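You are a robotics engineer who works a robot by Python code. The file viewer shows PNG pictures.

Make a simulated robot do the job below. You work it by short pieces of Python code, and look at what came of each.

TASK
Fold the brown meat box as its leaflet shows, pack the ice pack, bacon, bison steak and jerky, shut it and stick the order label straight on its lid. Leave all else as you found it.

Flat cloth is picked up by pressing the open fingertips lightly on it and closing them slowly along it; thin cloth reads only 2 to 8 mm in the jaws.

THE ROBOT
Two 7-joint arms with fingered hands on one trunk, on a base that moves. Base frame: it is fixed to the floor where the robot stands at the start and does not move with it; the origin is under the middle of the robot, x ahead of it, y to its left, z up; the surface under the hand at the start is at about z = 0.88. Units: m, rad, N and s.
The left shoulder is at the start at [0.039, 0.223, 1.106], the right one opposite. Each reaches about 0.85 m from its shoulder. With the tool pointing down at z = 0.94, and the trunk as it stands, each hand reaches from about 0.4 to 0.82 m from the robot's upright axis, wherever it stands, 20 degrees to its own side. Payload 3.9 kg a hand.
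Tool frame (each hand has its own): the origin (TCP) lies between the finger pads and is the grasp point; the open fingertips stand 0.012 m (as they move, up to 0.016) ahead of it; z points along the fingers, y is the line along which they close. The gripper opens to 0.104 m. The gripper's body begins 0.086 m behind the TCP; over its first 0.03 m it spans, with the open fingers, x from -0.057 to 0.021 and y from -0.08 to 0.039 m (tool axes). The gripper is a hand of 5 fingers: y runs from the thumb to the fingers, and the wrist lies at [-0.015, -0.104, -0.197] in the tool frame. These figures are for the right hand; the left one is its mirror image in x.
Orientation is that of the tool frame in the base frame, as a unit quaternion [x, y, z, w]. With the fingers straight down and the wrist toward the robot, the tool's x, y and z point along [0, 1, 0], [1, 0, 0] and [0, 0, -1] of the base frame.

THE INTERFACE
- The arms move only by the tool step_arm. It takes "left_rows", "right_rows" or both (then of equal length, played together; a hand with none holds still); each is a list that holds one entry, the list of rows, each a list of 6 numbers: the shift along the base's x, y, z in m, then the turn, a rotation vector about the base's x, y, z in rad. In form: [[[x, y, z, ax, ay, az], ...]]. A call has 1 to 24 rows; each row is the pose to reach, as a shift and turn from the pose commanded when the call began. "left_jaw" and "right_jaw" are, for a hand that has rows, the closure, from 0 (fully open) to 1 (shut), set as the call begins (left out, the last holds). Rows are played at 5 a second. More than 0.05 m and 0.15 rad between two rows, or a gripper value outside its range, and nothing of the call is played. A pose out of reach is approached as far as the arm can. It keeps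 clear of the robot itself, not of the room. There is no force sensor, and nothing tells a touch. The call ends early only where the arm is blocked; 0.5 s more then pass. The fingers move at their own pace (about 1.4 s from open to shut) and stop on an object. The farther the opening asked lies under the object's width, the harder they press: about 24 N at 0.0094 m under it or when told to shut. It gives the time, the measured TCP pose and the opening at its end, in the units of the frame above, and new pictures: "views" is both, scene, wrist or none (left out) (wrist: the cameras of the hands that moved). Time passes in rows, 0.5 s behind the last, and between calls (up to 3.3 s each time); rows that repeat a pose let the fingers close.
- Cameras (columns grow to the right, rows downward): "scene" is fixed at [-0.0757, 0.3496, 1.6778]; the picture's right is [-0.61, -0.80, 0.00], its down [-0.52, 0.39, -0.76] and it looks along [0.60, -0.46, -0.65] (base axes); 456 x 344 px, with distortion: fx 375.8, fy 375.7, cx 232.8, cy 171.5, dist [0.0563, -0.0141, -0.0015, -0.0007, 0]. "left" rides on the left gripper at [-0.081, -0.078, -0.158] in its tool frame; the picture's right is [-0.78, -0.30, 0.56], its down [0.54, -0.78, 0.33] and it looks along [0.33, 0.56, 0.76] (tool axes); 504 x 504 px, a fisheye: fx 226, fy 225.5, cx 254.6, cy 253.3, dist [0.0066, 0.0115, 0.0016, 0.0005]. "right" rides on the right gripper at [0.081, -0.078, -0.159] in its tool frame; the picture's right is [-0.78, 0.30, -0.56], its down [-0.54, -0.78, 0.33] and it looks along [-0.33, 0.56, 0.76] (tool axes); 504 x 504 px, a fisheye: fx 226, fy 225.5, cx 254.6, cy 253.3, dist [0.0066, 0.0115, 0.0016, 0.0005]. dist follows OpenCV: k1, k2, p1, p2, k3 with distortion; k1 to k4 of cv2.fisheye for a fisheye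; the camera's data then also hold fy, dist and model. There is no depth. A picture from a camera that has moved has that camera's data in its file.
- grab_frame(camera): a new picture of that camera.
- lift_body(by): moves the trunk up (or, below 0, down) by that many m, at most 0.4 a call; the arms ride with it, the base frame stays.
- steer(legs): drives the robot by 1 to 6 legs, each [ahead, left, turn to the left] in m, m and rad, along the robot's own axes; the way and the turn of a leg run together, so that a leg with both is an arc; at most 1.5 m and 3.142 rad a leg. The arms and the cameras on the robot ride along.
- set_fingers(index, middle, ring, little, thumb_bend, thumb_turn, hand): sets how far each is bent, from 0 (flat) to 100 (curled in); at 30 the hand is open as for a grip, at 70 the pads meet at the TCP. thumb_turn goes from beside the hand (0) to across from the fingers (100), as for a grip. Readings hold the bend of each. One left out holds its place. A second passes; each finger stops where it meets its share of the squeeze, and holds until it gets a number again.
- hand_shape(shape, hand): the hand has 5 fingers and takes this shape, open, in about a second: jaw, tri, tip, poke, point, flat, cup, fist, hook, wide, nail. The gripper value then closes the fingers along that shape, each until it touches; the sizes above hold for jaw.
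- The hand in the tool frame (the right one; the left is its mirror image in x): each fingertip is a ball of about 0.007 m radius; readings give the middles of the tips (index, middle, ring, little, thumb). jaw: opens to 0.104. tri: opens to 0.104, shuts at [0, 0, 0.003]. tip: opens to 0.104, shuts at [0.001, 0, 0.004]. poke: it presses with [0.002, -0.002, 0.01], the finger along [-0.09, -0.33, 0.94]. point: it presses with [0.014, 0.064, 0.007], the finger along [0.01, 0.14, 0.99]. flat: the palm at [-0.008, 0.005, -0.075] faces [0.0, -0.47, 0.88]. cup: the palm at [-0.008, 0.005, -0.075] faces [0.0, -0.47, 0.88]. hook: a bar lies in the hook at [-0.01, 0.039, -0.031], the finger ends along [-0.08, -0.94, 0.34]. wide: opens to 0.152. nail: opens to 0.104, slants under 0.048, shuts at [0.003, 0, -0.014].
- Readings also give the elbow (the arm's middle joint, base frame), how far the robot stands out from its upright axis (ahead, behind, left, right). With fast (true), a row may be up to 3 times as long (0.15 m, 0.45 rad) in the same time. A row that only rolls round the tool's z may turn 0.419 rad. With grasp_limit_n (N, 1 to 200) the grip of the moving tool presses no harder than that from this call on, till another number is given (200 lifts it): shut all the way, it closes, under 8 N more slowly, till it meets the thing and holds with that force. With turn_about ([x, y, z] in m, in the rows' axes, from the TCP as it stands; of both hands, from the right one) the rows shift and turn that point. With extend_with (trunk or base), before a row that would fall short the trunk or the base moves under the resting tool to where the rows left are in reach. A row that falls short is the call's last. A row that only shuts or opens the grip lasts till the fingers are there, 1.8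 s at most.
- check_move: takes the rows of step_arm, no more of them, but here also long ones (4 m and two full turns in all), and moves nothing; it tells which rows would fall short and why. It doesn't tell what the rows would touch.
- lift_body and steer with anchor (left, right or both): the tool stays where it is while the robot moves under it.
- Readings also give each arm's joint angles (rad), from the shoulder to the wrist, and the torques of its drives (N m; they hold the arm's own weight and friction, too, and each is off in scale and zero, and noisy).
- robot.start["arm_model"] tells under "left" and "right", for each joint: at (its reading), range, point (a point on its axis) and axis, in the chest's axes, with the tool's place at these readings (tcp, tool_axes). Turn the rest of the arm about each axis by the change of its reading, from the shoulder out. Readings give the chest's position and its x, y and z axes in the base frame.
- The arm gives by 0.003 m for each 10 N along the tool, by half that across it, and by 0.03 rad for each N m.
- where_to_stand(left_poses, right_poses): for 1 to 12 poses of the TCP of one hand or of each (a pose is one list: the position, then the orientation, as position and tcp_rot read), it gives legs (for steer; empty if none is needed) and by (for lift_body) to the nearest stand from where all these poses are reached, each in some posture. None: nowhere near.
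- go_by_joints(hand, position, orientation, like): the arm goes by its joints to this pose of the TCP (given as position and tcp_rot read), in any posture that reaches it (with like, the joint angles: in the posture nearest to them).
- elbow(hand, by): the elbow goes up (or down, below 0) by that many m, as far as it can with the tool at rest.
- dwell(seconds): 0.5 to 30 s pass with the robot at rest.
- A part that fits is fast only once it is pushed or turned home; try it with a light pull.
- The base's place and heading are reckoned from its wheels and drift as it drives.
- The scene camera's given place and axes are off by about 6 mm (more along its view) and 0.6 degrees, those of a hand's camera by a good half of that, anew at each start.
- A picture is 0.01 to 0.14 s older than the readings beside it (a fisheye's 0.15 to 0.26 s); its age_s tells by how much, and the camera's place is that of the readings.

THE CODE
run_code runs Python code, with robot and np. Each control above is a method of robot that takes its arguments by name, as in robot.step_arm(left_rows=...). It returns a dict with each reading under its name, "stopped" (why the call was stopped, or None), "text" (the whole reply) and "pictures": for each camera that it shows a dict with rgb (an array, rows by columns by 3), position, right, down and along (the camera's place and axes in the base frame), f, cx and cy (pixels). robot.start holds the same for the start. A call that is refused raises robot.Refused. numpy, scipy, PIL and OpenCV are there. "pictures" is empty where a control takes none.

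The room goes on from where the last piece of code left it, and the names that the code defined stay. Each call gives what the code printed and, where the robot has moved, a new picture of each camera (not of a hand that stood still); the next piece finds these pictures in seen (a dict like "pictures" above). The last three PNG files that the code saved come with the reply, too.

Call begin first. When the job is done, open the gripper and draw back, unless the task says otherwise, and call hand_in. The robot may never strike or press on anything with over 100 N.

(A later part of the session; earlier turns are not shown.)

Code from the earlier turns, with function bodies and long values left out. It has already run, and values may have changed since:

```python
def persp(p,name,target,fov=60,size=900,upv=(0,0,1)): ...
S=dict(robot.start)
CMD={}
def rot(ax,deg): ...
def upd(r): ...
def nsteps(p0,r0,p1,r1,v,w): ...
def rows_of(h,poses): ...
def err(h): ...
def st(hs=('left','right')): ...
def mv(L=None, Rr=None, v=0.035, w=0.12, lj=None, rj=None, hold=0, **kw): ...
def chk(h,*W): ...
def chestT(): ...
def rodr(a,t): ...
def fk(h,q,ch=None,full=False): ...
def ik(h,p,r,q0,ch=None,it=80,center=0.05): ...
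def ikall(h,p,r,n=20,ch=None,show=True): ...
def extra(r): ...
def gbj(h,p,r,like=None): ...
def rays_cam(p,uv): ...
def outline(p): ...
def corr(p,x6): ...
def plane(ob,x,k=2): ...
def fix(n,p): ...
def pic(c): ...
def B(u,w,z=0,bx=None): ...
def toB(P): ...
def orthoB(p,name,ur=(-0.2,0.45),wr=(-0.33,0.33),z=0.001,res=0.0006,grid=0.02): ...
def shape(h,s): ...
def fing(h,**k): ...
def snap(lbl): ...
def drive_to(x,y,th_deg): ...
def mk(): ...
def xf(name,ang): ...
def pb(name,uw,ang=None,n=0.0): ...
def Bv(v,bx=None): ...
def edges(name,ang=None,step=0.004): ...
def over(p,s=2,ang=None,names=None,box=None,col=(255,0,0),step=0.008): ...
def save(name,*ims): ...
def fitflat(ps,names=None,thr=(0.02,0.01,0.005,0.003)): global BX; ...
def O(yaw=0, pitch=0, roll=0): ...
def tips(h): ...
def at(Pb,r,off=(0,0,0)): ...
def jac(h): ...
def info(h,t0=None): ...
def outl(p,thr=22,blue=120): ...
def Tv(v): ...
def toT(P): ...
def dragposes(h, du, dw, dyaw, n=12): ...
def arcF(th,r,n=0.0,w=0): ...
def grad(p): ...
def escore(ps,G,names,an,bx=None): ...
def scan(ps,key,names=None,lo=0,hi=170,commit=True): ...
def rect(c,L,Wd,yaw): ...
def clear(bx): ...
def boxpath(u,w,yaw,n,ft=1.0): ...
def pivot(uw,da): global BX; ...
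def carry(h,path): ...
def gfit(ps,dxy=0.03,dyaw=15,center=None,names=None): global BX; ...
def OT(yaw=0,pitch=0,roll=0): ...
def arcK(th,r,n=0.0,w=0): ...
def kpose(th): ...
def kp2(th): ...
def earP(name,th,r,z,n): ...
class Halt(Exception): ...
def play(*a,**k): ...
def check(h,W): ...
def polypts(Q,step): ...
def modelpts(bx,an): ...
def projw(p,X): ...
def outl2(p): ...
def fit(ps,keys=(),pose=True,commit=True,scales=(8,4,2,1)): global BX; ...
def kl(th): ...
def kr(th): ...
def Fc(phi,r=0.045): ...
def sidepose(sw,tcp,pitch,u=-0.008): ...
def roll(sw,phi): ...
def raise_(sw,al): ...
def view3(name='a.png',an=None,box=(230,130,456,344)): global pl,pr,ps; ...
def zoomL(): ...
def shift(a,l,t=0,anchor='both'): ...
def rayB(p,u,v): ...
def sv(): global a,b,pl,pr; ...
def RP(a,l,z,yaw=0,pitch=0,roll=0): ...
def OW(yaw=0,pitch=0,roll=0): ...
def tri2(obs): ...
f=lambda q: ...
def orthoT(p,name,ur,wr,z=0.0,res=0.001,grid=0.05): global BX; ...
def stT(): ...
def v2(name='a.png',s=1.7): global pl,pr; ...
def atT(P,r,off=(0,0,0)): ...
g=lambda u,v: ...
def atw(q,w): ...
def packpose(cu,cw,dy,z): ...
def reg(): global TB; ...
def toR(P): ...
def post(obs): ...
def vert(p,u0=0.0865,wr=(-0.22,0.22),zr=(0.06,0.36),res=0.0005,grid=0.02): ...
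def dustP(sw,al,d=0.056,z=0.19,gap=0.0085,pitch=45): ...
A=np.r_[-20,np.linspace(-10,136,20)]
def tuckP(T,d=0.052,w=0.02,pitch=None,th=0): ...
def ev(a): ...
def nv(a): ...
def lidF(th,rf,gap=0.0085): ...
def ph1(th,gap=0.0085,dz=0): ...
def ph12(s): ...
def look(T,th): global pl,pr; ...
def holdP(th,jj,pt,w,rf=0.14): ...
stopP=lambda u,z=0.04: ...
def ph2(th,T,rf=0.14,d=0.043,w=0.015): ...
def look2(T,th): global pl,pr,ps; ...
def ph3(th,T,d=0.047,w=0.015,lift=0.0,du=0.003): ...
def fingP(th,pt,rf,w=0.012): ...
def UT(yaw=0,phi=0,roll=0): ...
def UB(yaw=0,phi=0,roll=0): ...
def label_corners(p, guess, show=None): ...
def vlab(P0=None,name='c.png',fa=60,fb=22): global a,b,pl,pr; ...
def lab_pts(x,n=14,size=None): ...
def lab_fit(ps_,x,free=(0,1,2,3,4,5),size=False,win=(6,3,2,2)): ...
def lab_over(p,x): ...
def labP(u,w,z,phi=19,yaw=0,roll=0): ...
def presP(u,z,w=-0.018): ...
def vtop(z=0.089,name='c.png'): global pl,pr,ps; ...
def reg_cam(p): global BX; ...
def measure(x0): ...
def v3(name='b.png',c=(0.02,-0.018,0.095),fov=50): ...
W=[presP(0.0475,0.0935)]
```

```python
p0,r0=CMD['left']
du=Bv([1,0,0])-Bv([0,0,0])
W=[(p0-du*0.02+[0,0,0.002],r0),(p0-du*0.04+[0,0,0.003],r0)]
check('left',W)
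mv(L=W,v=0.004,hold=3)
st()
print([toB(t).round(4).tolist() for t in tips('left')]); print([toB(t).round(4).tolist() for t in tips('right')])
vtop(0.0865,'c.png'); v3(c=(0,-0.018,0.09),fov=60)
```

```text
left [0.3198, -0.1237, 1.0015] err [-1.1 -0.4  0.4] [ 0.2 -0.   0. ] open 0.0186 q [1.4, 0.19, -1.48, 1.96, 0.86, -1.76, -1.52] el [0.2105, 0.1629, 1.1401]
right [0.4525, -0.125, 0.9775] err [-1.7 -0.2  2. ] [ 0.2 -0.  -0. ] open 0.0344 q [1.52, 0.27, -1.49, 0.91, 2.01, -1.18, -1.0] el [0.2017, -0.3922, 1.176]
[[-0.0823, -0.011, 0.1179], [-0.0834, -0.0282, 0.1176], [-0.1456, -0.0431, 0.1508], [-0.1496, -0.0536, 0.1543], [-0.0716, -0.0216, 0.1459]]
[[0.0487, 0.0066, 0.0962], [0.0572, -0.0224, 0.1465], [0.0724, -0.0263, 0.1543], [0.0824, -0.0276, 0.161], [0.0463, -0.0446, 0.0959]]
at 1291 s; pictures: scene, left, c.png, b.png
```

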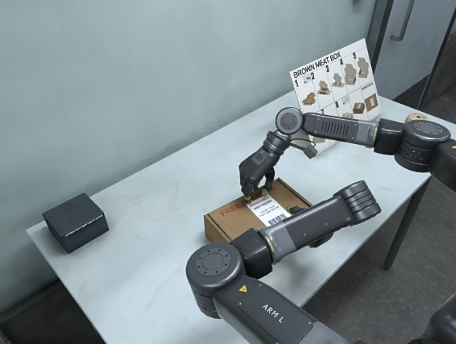

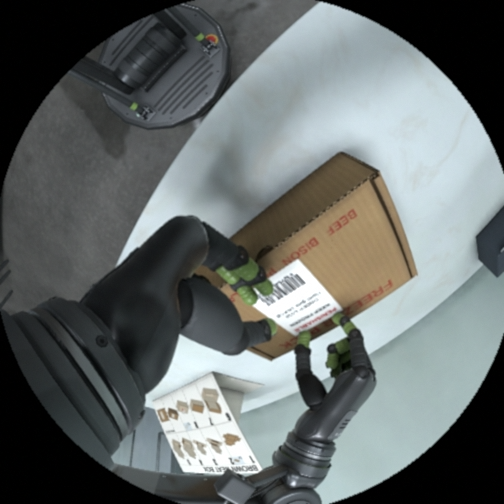

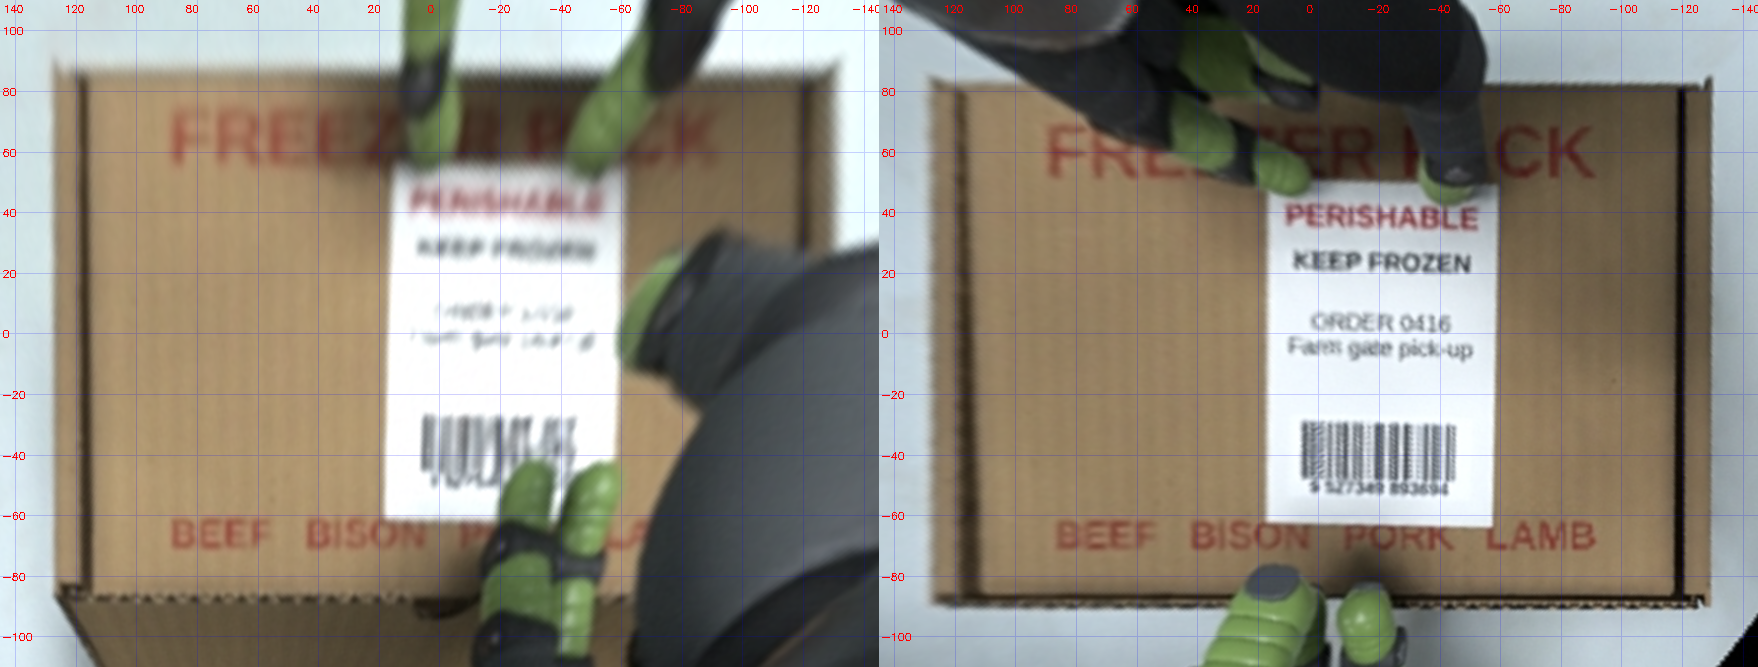

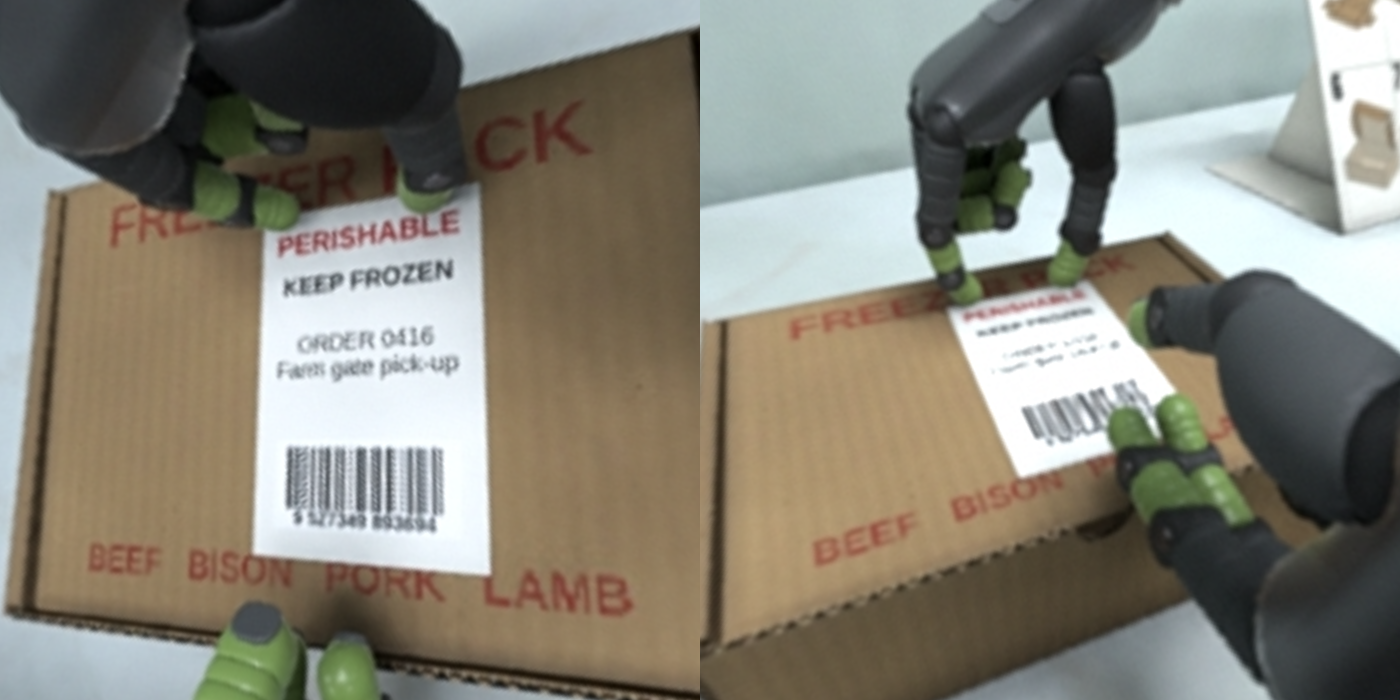

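```python
p0,r0=CMD['left']
W=[(p0-du*0.02+[0,0,0.02],r0),(p0-du*0.04+[0,0.02,0.06],r0)]
check('left',W)
mv(L=W,v=0.02)
def press_at(u,w=-0.021,z=0.086):
    W=[presP(u,0.106,w),presP(u,0.098,w),presP(u,z,w)]
    check('right',W)
    mv(Rr=W[0],v=0.02); mv(Rr=W[1],v=0.008); mv(Rr=W[2],v=0.004,hold=6)
    print(u,w,'err',err('right')[0],[toB(t).round(4).tolist() for t in tips('right')[[0,4]]])
def unpress():
    p,r=CMD['right']; b=toB(p); mv(Rr=(p+[0,0,0.110-b[2]],r),v=0.01)
mv(Rr=presP(0.0475,0.087),v=0.003,hold=6); print(err('right'))
unpress()
press_at(-0.003)
vtop(0.0865,'c.png'); v3(c=(0,-0.018,0.09),fov=60)
```

```text
(array([-1.6,  0.9,  7.9]), array([ 0.2, -0.2, -0.2]))
-0.003 -0.021 err [-2.1 -0.3  8.8] [[-0.0022, 0.0039, 0.0954], [-0.0048, -0.0465, 0.0957]]
at 1300 s; pictures: scene, right, left, c.png, b.png
```

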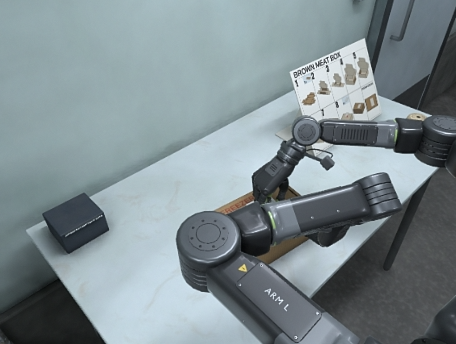

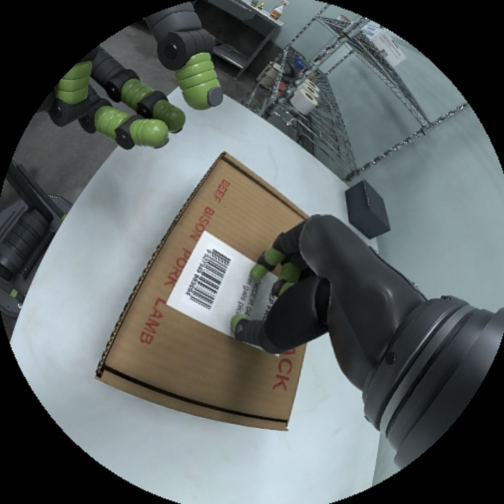

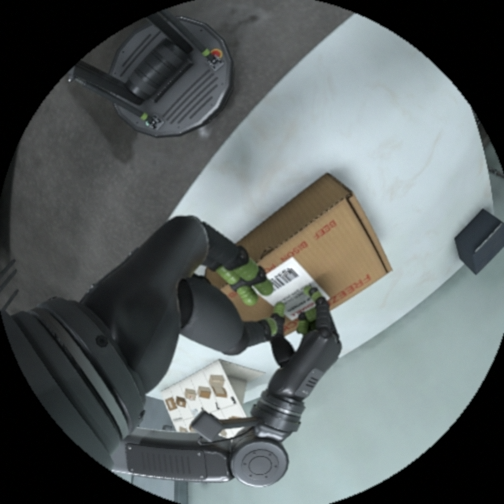

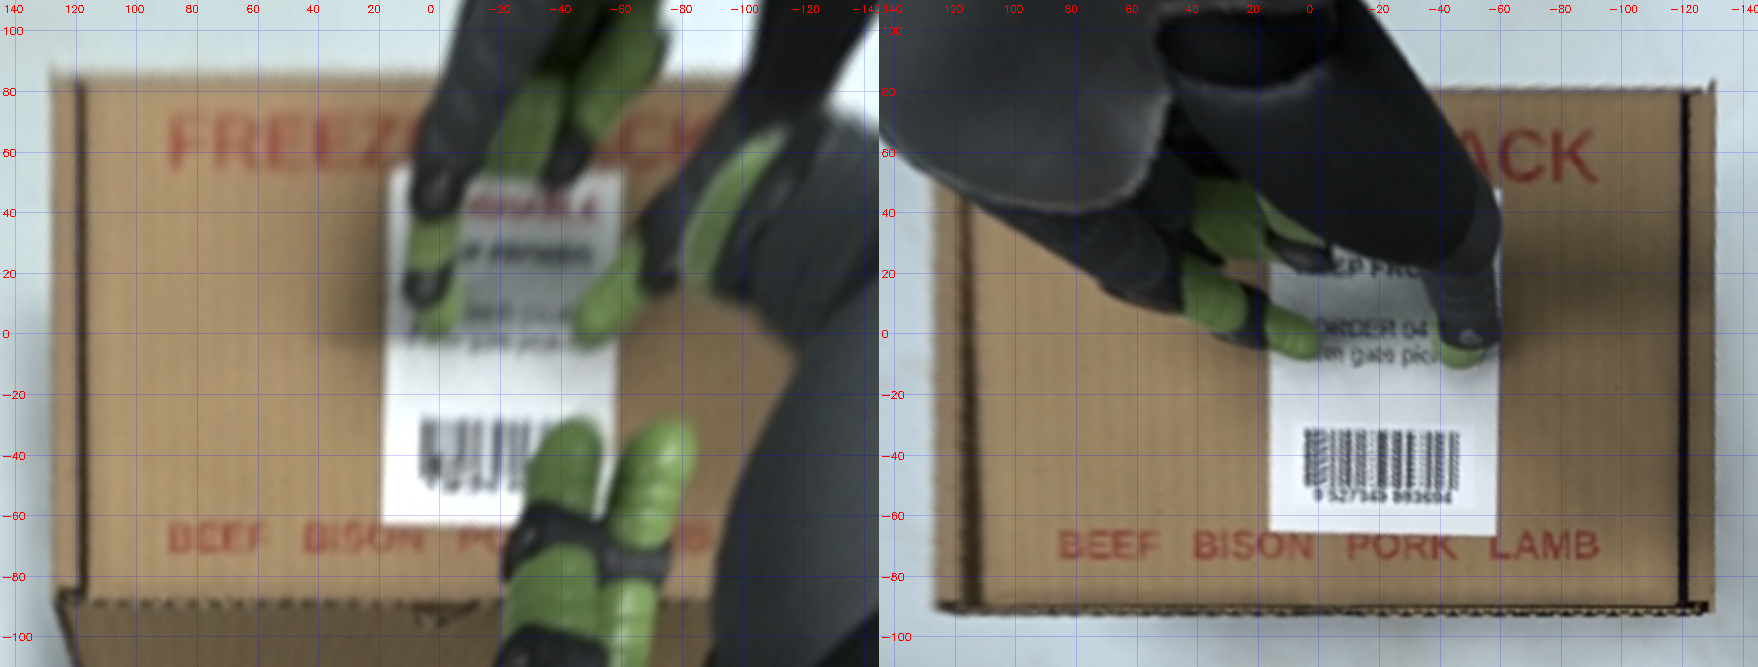

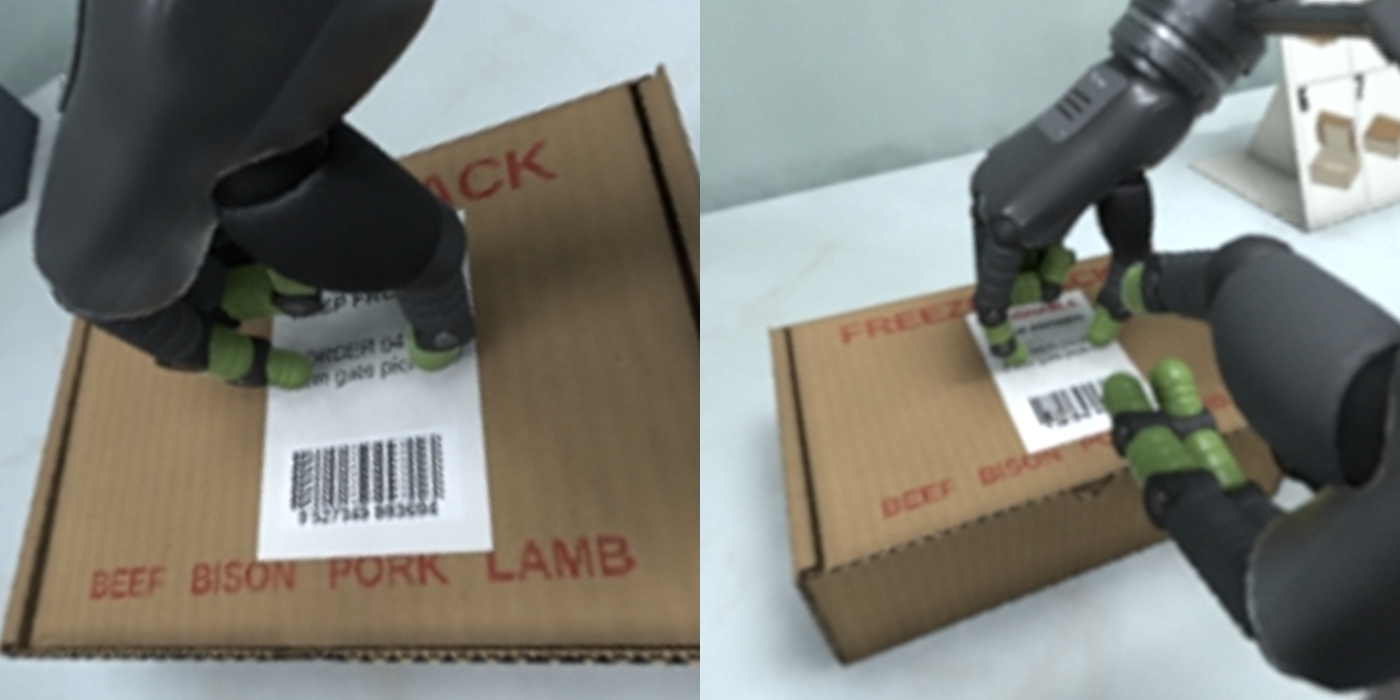

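```python
unpress()
p0,r0=CMD['left']
W=[(p0+[0.0,0.06,0.02],r0),(p0+[0.02,0.17,0.03],r0)]
check('left',W)
mv(L=W,v=0.025)
st()
press_at(-0.047)
vtop(0.0865,'c.png'); v3(c=(0,-0.018,0.09),fov=60)
```

```text
left [0.2989, 0.0663, 1.0913] err [-2.  -1.1  0.2] [ 0.2 -0.1 -0.2] open 0.0186 q [1.67, 0.85, -1.42, 2.36, 1.21, -1.64, -1.7] el [0.1258, 0.3567, 1.2264]
right [0.4033, -0.1255, 0.9883] err [-0.3  1.3  0.3] [-0.  -0.1  0.1] open 0.0357 q [1.52, 0.42, -1.51, 1.25, 1.95, -1.1, -0.81] el [0.1851, -0.4381, 1.1848]
-0.047 -0.021 err [-1.4  1.2  6.7] [[-0.0453, 0.0042, 0.0935], [-0.0478, -0.0446, 0.0946]]
at 1308 s; pictures: scene, right, left, c.png, b.png
```

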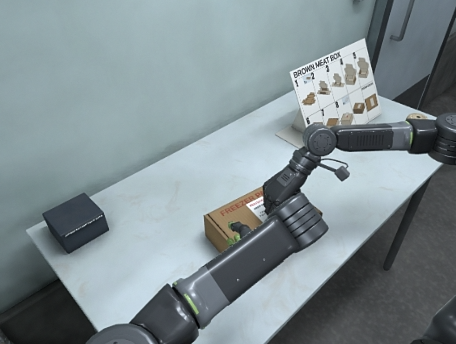

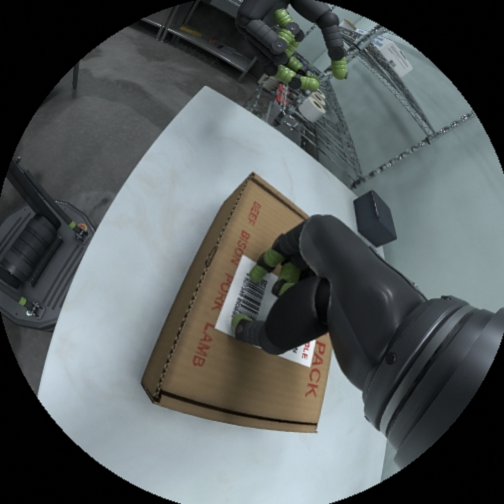

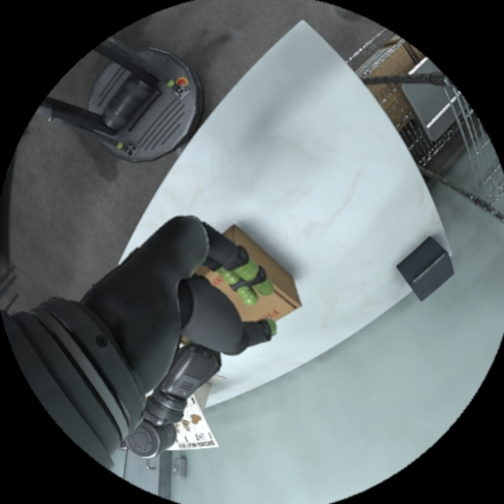

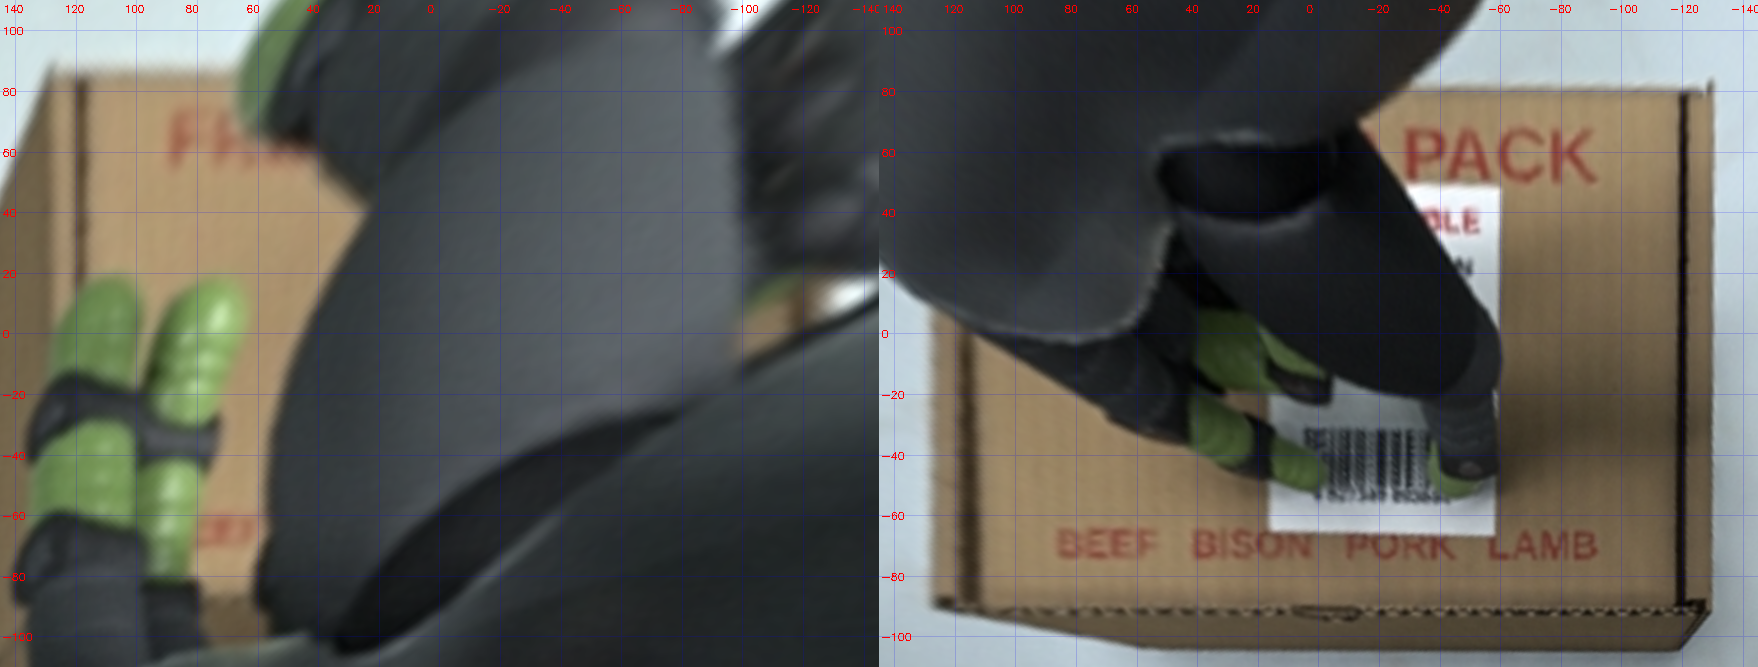

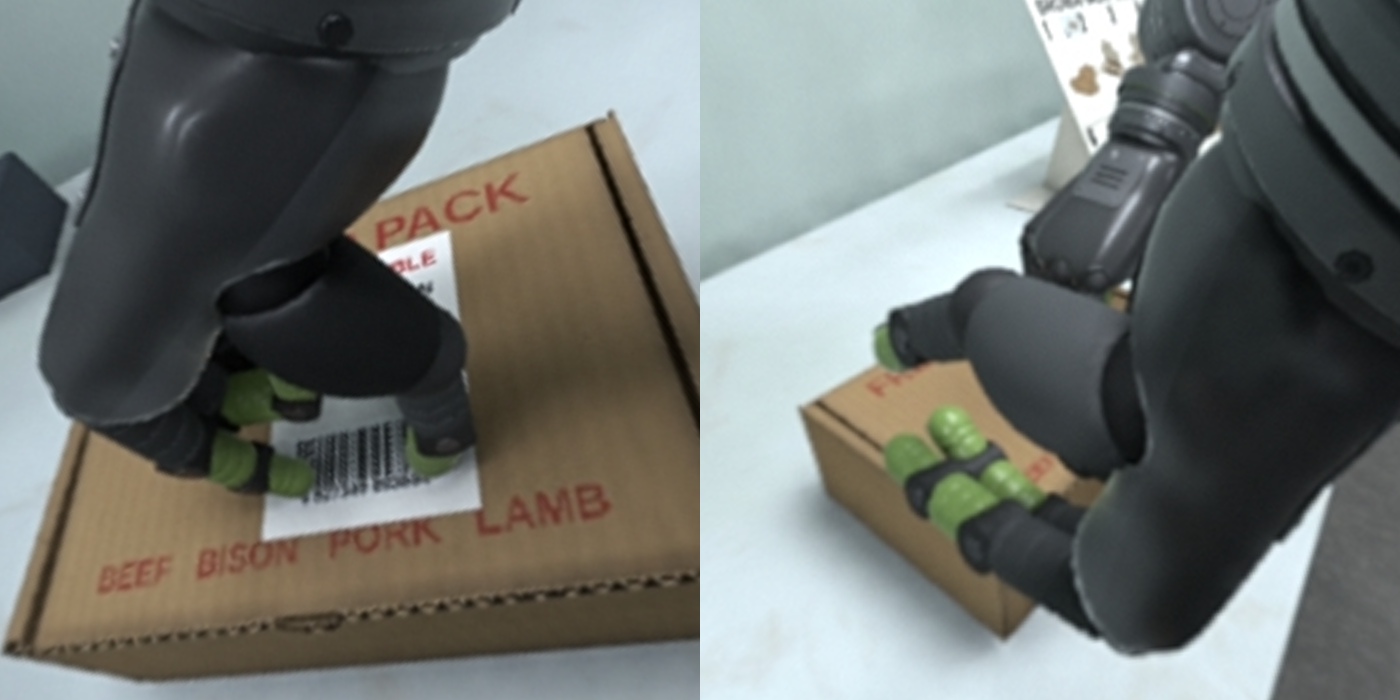

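```python
unpress()
for u in (-0.025,0.022):
    press_at(u,z=0.085); unpress()
mv(Rr=(None,None),rj=0.93,hold=4)
print(S['right_opening'],S['right_fingertips'])
for u in (0.040,-0.003):
    press_at(u,z=0.084); unpress()
press_at(-0.045,z=0.084); unpress()
vtop(0.0875,'c.png')
```

```text
-0.025 -0.021 err [-2.4  0.5  9.1] [[-0.0245, 0.0032, 0.0941], [-0.026, -0.0466, 0.0958]]
0.022 -0.021 err [-0.9  0.3 10. ] [[0.0242, 0.003, 0.096], [0.022, -0.0465, 0.0958]]
0.0067 [[0.0006, 0.0102, 0.004], [-0.0095, -0.0035, -0.047], [-0.0248, -0.0069, -0.0548], [-0.0371, -0.0079, -0.0617], [-0.0001, -0.0115, 0.0027]]
0.04 -0.021 err [-1.6  1.4  9.4] [[0.0392, -0.0105, 0.0947], [0.04, -0.0315, 0.094]]
-0.003 -0.021 err [-2.5  0.4  8.9] [[-0.004, -0.0096, 0.093], [-0.0038, -0.0325, 0.0935]]
-0.045 -0.021 err [-2.8  2.7  8.2] [[-0.0465, -0.0092, 0.092], [-0.0456, -0.0292, 0.0925]]
at 1336 s; pictures: scene, right, c.png
```

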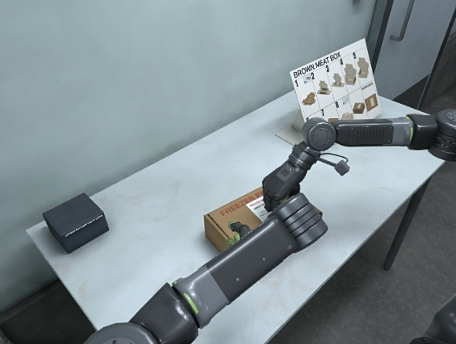

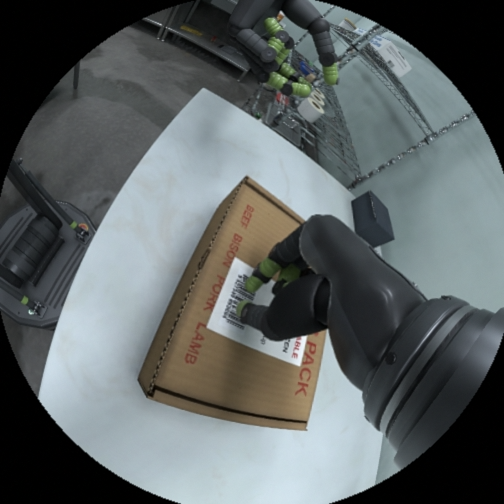

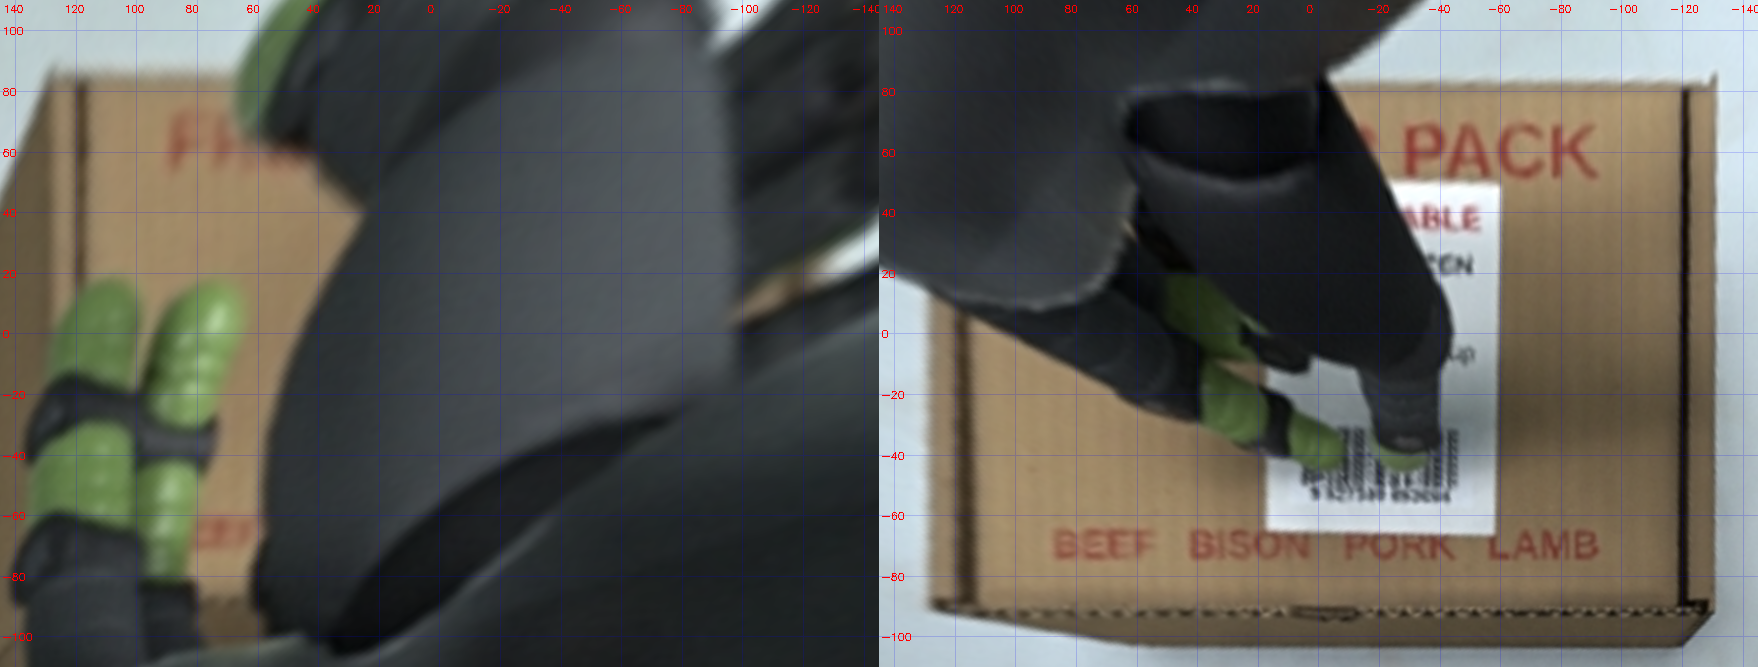

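```python
LOOK=presP(0.10,0.16,-0.0)
check('right',[presP(-0.045,0.14,-0.021),LOOK])
mv(Rr=[presP(-0.045,0.14,-0.021),LOOK],v=0.03,hold=3)
A=pic('right')
mv(Rr=presP(-0.01,0.115,-0.021),v=0.03)
mv(Rr=presP(-0.01,0.098,-0.021),v=0.006); mv(Rr=presP(-0.01,0.0915,-0.021),v=0.003,hold=2)
print(err('right')[0],[toB(t).round(4).tolist() for t in tips('right')[[0,4]]])
mv(Rr=presP(0.002,0.0915,-0.021),v=0.003,hold=3)
print(err('right')[0],[toB(t).round(4).tolist() for t in tips('right')[[0,4]]])
unpress()
mv(Rr=LOOK,v=0.03,hold=3)
Bp=pic('right')
save('c.png',orthoB(A,None,(-0.11,0.11),(-0.145,0.145),z=0.0875,res=0.00033,grid=0.02),orthoB(Bp,None,(-0.11,0.11),(-0.145,0.145),z=0.0875,res=0.00033,grid=0.02))
```

```text
right hand would fall short: row 2 (row 2: the arm is stretched; short by 0.009 m and 0.0 rad; the last pose is in reach with the trunk moved by -0.1 m; with extend_with the robot looks for a place from which the rows are in reach)
Traceback (most recent call last):
  File "code204", line 3, in <module>
    check('right',[presP(-0.045,0.14,-0.021),LOOK])
    ~~~~~^^^^^^^^^^^^^^^^^^^^^^^^^^^^^^^^^^^^^^^^^^
  File "code54", line 10, in check
    if 'every row' not in t: print(t); raise Halt('not in reach')
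                                       ^^^^^^^^^^^^^^^^^^^^^^^^^^
Halt: not in reach
at 1336 s; pictures: scene
```

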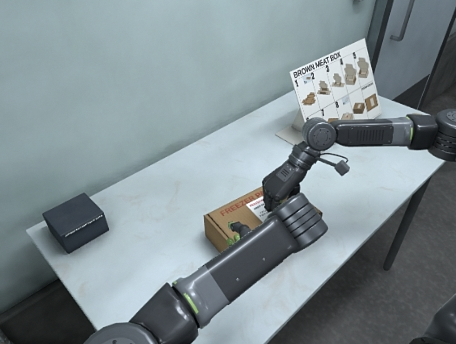

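```python
LOOK=presP(0.075,0.145,-0.018)
check('right',[presP(-0.045,0.14,-0.021),LOOK])
mv(Rr=[presP(-0.045,0.14,-0.021),LOOK],v=0.03,hold=3)
A=pic('right')
mv(Rr=presP(-0.01,0.115,-0.021),v=0.03)
mv(Rr=presP(-0.01,0.098,-0.021),v=0.006); mv(Rr=presP(-0.01,0.0915,-0.021),v=0.003,hold=2)
print(err('right')[0],[toB(t).round(4).tolist() for t in tips('right')[[0,4]]])
mv(Rr=presP(0.002,0.0915,-0.021),v=0.003,hold=3)
print(err('right')[0],[toB(t).round(4).tolist() for t in tips('right')[[0,4]]])
unpress()
mv(Rr=LOOK,v=0.03,hold=3)
Bp=pic('right')
save('c.png',orthoB(A,None,(-0.11,0.11),(-0.145,0.145),z=0.0875,res=0.00033,grid=0.02),orthoB(Bp,None,(-0.11,0.11),(-0.145,0.145),z=0.0875,res=0.00033,grid=0.02))
```

```text
[-2.   2.1  2.9] [[-0.0107, -0.0088, 0.0945], [-0.0107, -0.0304, 0.0958]]
[-2.6  0.5  3.5] [[0.0007, -0.0103, 0.0951], [0.0007, -0.032, 0.0964]]
at 1346 s; pictures: scene, right, c.png
```

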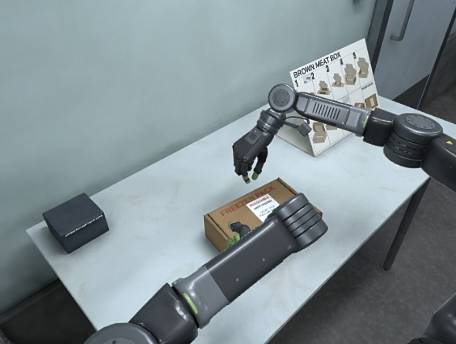

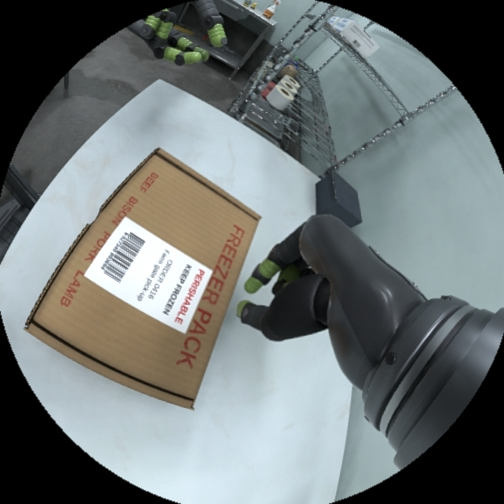

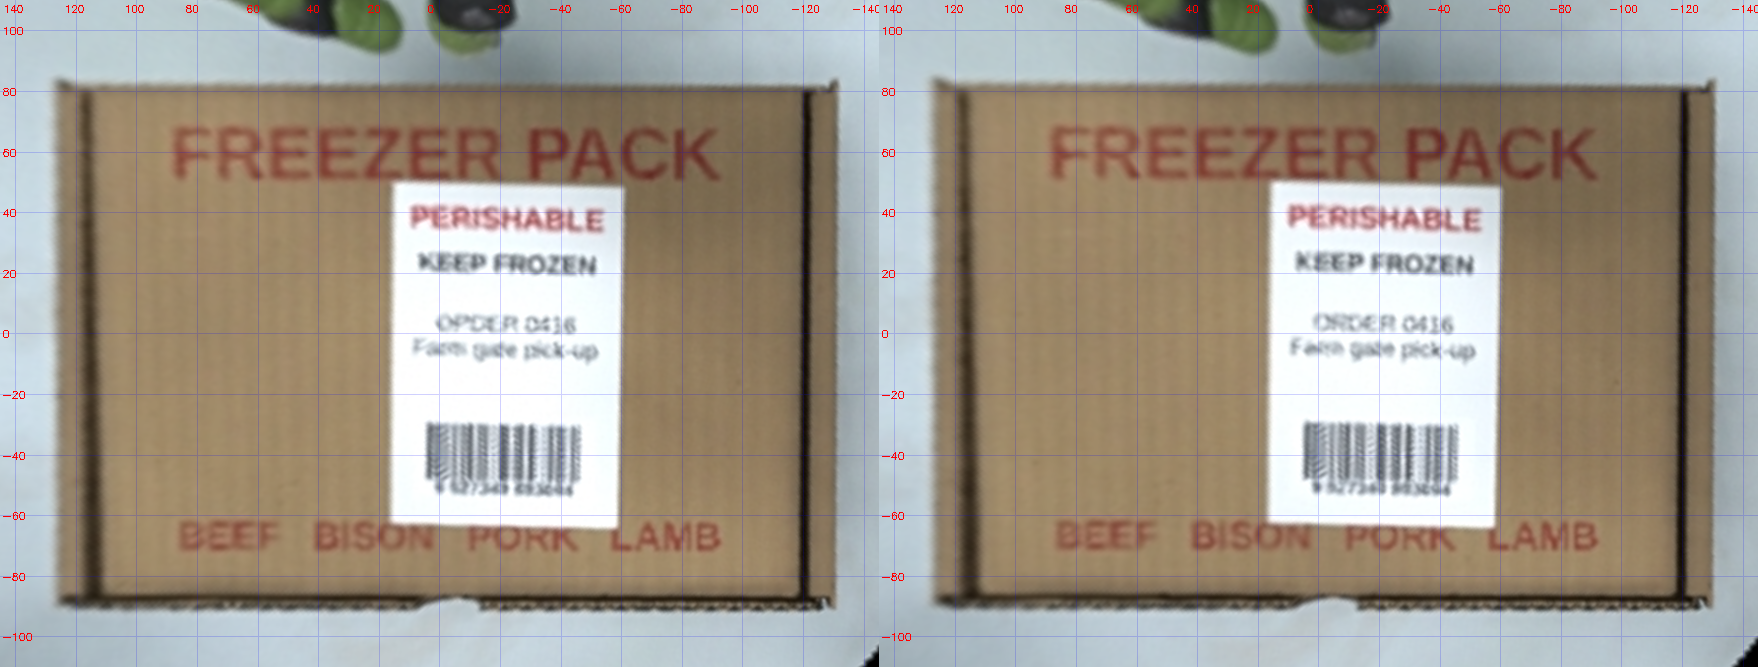

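```python
W=[presP(0.05,0.20,-0.03),at([-0.10,-0.12,0.22],O(70,0),(0,0,0))]
check('right',W)
mv(Rr=W,v=0.035,grasp_limit_n=200)
shape('right','jaw')
st()
s0=robot.start
print(s0['left_position'],s0['left_tcp_rot'],s0['left_joint angles']); print(s0['right_position'],s0['right_tcp_rot'],s0['right_joint angles'])
```

```text
left [0.3, 0.0674, 1.0899] err [-0.9  0.  -1.2] [ 0.1 -0.1 -0. ] open 0.0186 q [1.65, 0.85, -1.43, 2.36, 1.19, -1.63, -1.7] el [0.126, 0.3555, 1.2264]
right [0.3011, -0.2244, 1.0979] err [-1.7 -0.5 -0.1] [ 0.   0.1 -0. ] open 0.0954 q [1.74, 0.89, -1.48, 1.88, 1.87, -1.1, -0.24] el [0.0958, -0.5653, 1.2435]
[0.5085, 0.2861, 1.1754] [0.706, 0.708, 0.0, 0.0] [1.714, 0.764, -0.675, 1.644, 1.138, -2.011, 0.586]
[0.3396, -0.4532, 1.0667] [0.707, 0.708, 0.0, 0.0] [1.398, 1.85, -0.787, 2.094, -1.435, 1.363, -2.82]
at 1349 s; pictures: scene, right
```

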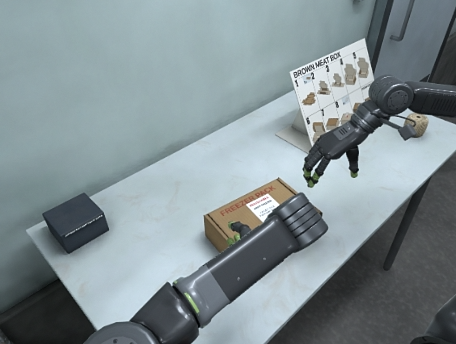

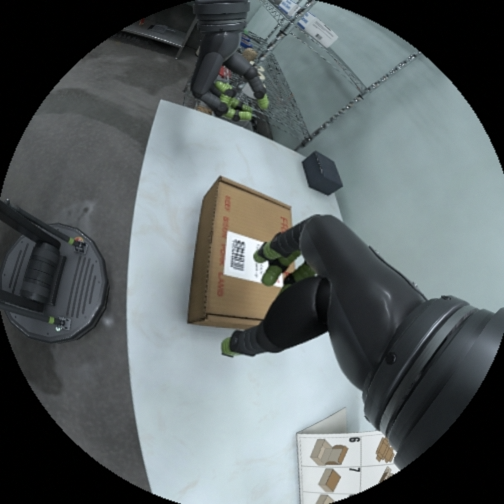

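```python
p0,r0=CMD['left']
W=[(p0+[0.03,0.02,0.04],r0)]
check('left',W)
mv(L=W,v=0.03,grasp_limit_n=200)
gbj('left',[0.31,0.10,1.12],O(-35,0),like=[1.7,0.8,-1.3,1.9,1.3,-1.6,0.0])
shape('left','jaw')
st()
pl=pic('left');pr=pic('right');ps=pic('scene')
save('c.png',persp(pl,None,Bv([0,0,0.05]),fov=55,size=700)['rgb'],persp(pr,None,Bv([0,0,0.05]),fov=55,size=700)['rgb'])
```

```text
left [0.3094, 0.1002, 1.1179] err [-0.6  0.2 -2.1] [ 0.1  0.2 -0.1] open 0.1009 q [1.42, 1.03, -0.97, 2.04, 1.46, -1.41, 0.36] el [0.0785, 0.3973, 1.1869]
right [0.3024, -0.2231, 1.0976] err [-0.4  0.8 -0.4] [ 0.   0.1 -0.2] open 0.0981 q [1.78, 0.9, -1.53, 1.88, 1.89, -1.08, -0.25] el [0.0946, -0.567, 1.2512]
at 1356 s; pictures: scene, left, c.png
```

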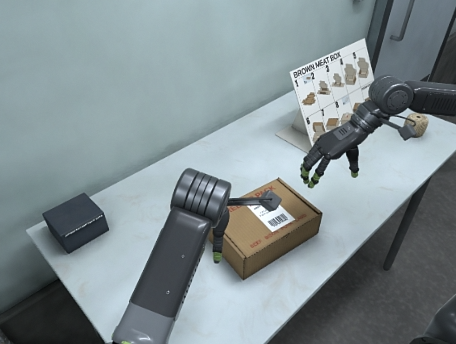

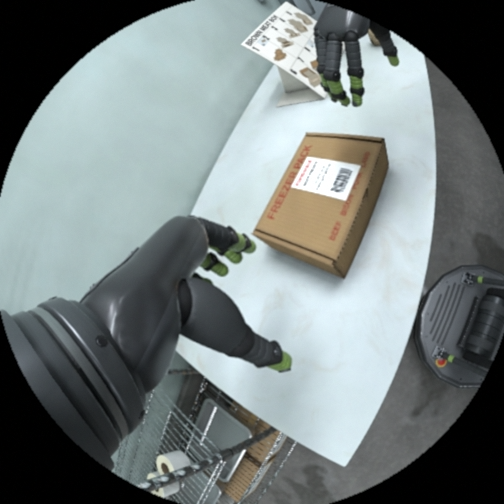

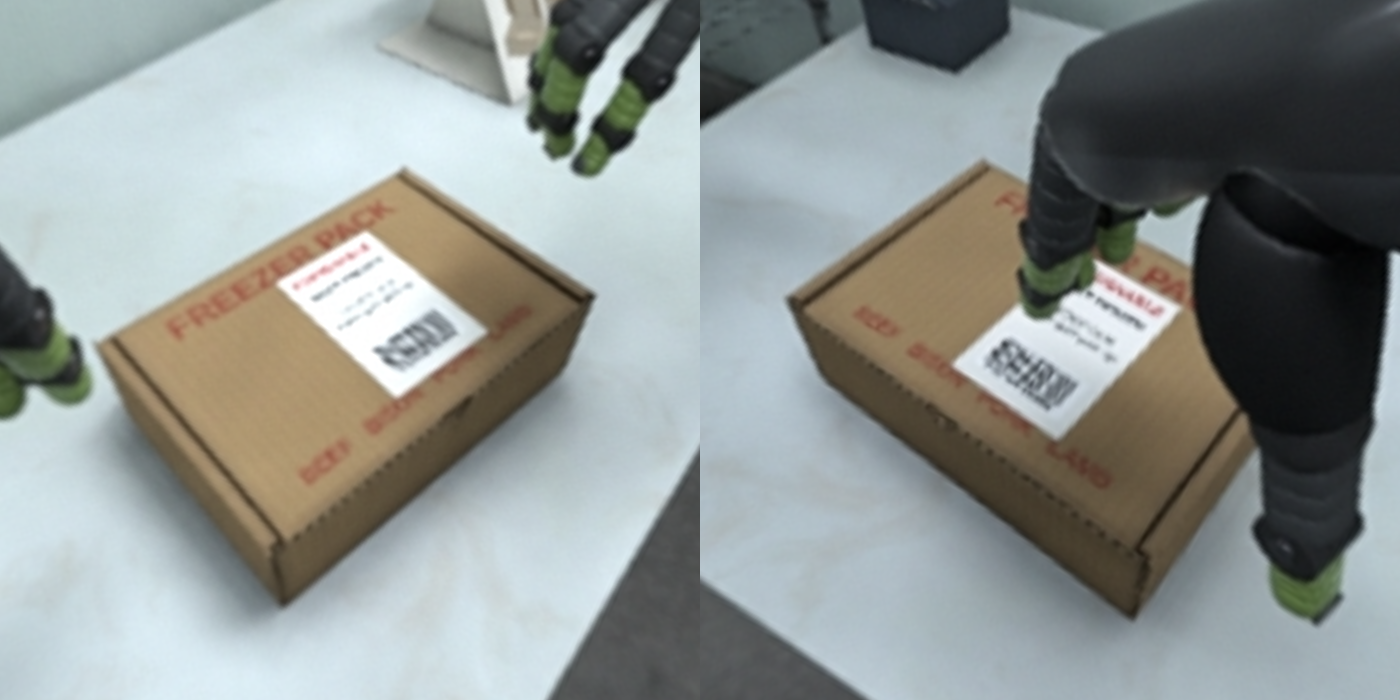

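```python
pL,rL=CMD['left']; pR,rR=CMD['right']
WL=[(pL+[-0.02,0.07,0.03],O(-20,0))]; WR=[(pR+[-0.03,-0.03,0.05],O(50,0))]
check('left',WL); check('right',WR)
mv(L=WL,Rr=WR,v=0.03,lj=0,rj=0)
upd(robot.dwell(seconds=10))
st()
ps=pic('scene'); pl=pic('left'); pr=pic('right')
import cv2
up=lambda a: cv2.resize(a,None,fx=2,fy=2,interpolation=cv2.INTER_CUBIC)
save('b.png',up(robot.start['pictures']['scene']['rgb']),up(ps['rgb']))
save('c.png',persp(pl,None,Bv([0,0,0.05]),fov=45,size=700)['rgb'],persp(pr,None,Bv([0,0,0.05]),fov=45,size=700)['rgb'])
```

```text
left [0.2892, 0.1707, 1.1512] err [-0.8  0.7  1.2] [-0.3  0.1 -0.5] open 0.1021 q [1.45, 1.21, -0.9, 2.09, 1.48, -1.5, 0.5] el [0.0239, 0.4262, 1.204]
right [0.2705, -0.2536, 1.1491] err [-2.3  0.3  1.1] [-0.  -0.4 -0.2] open 0.0981 q [1.94, 1.02, -1.52, 2.06, 1.76, -1.16, 0.23] el [0.0525, -0.5928, 1.2709]
at 1369 s; pictures: scene, right, left, b.png, c.png
```

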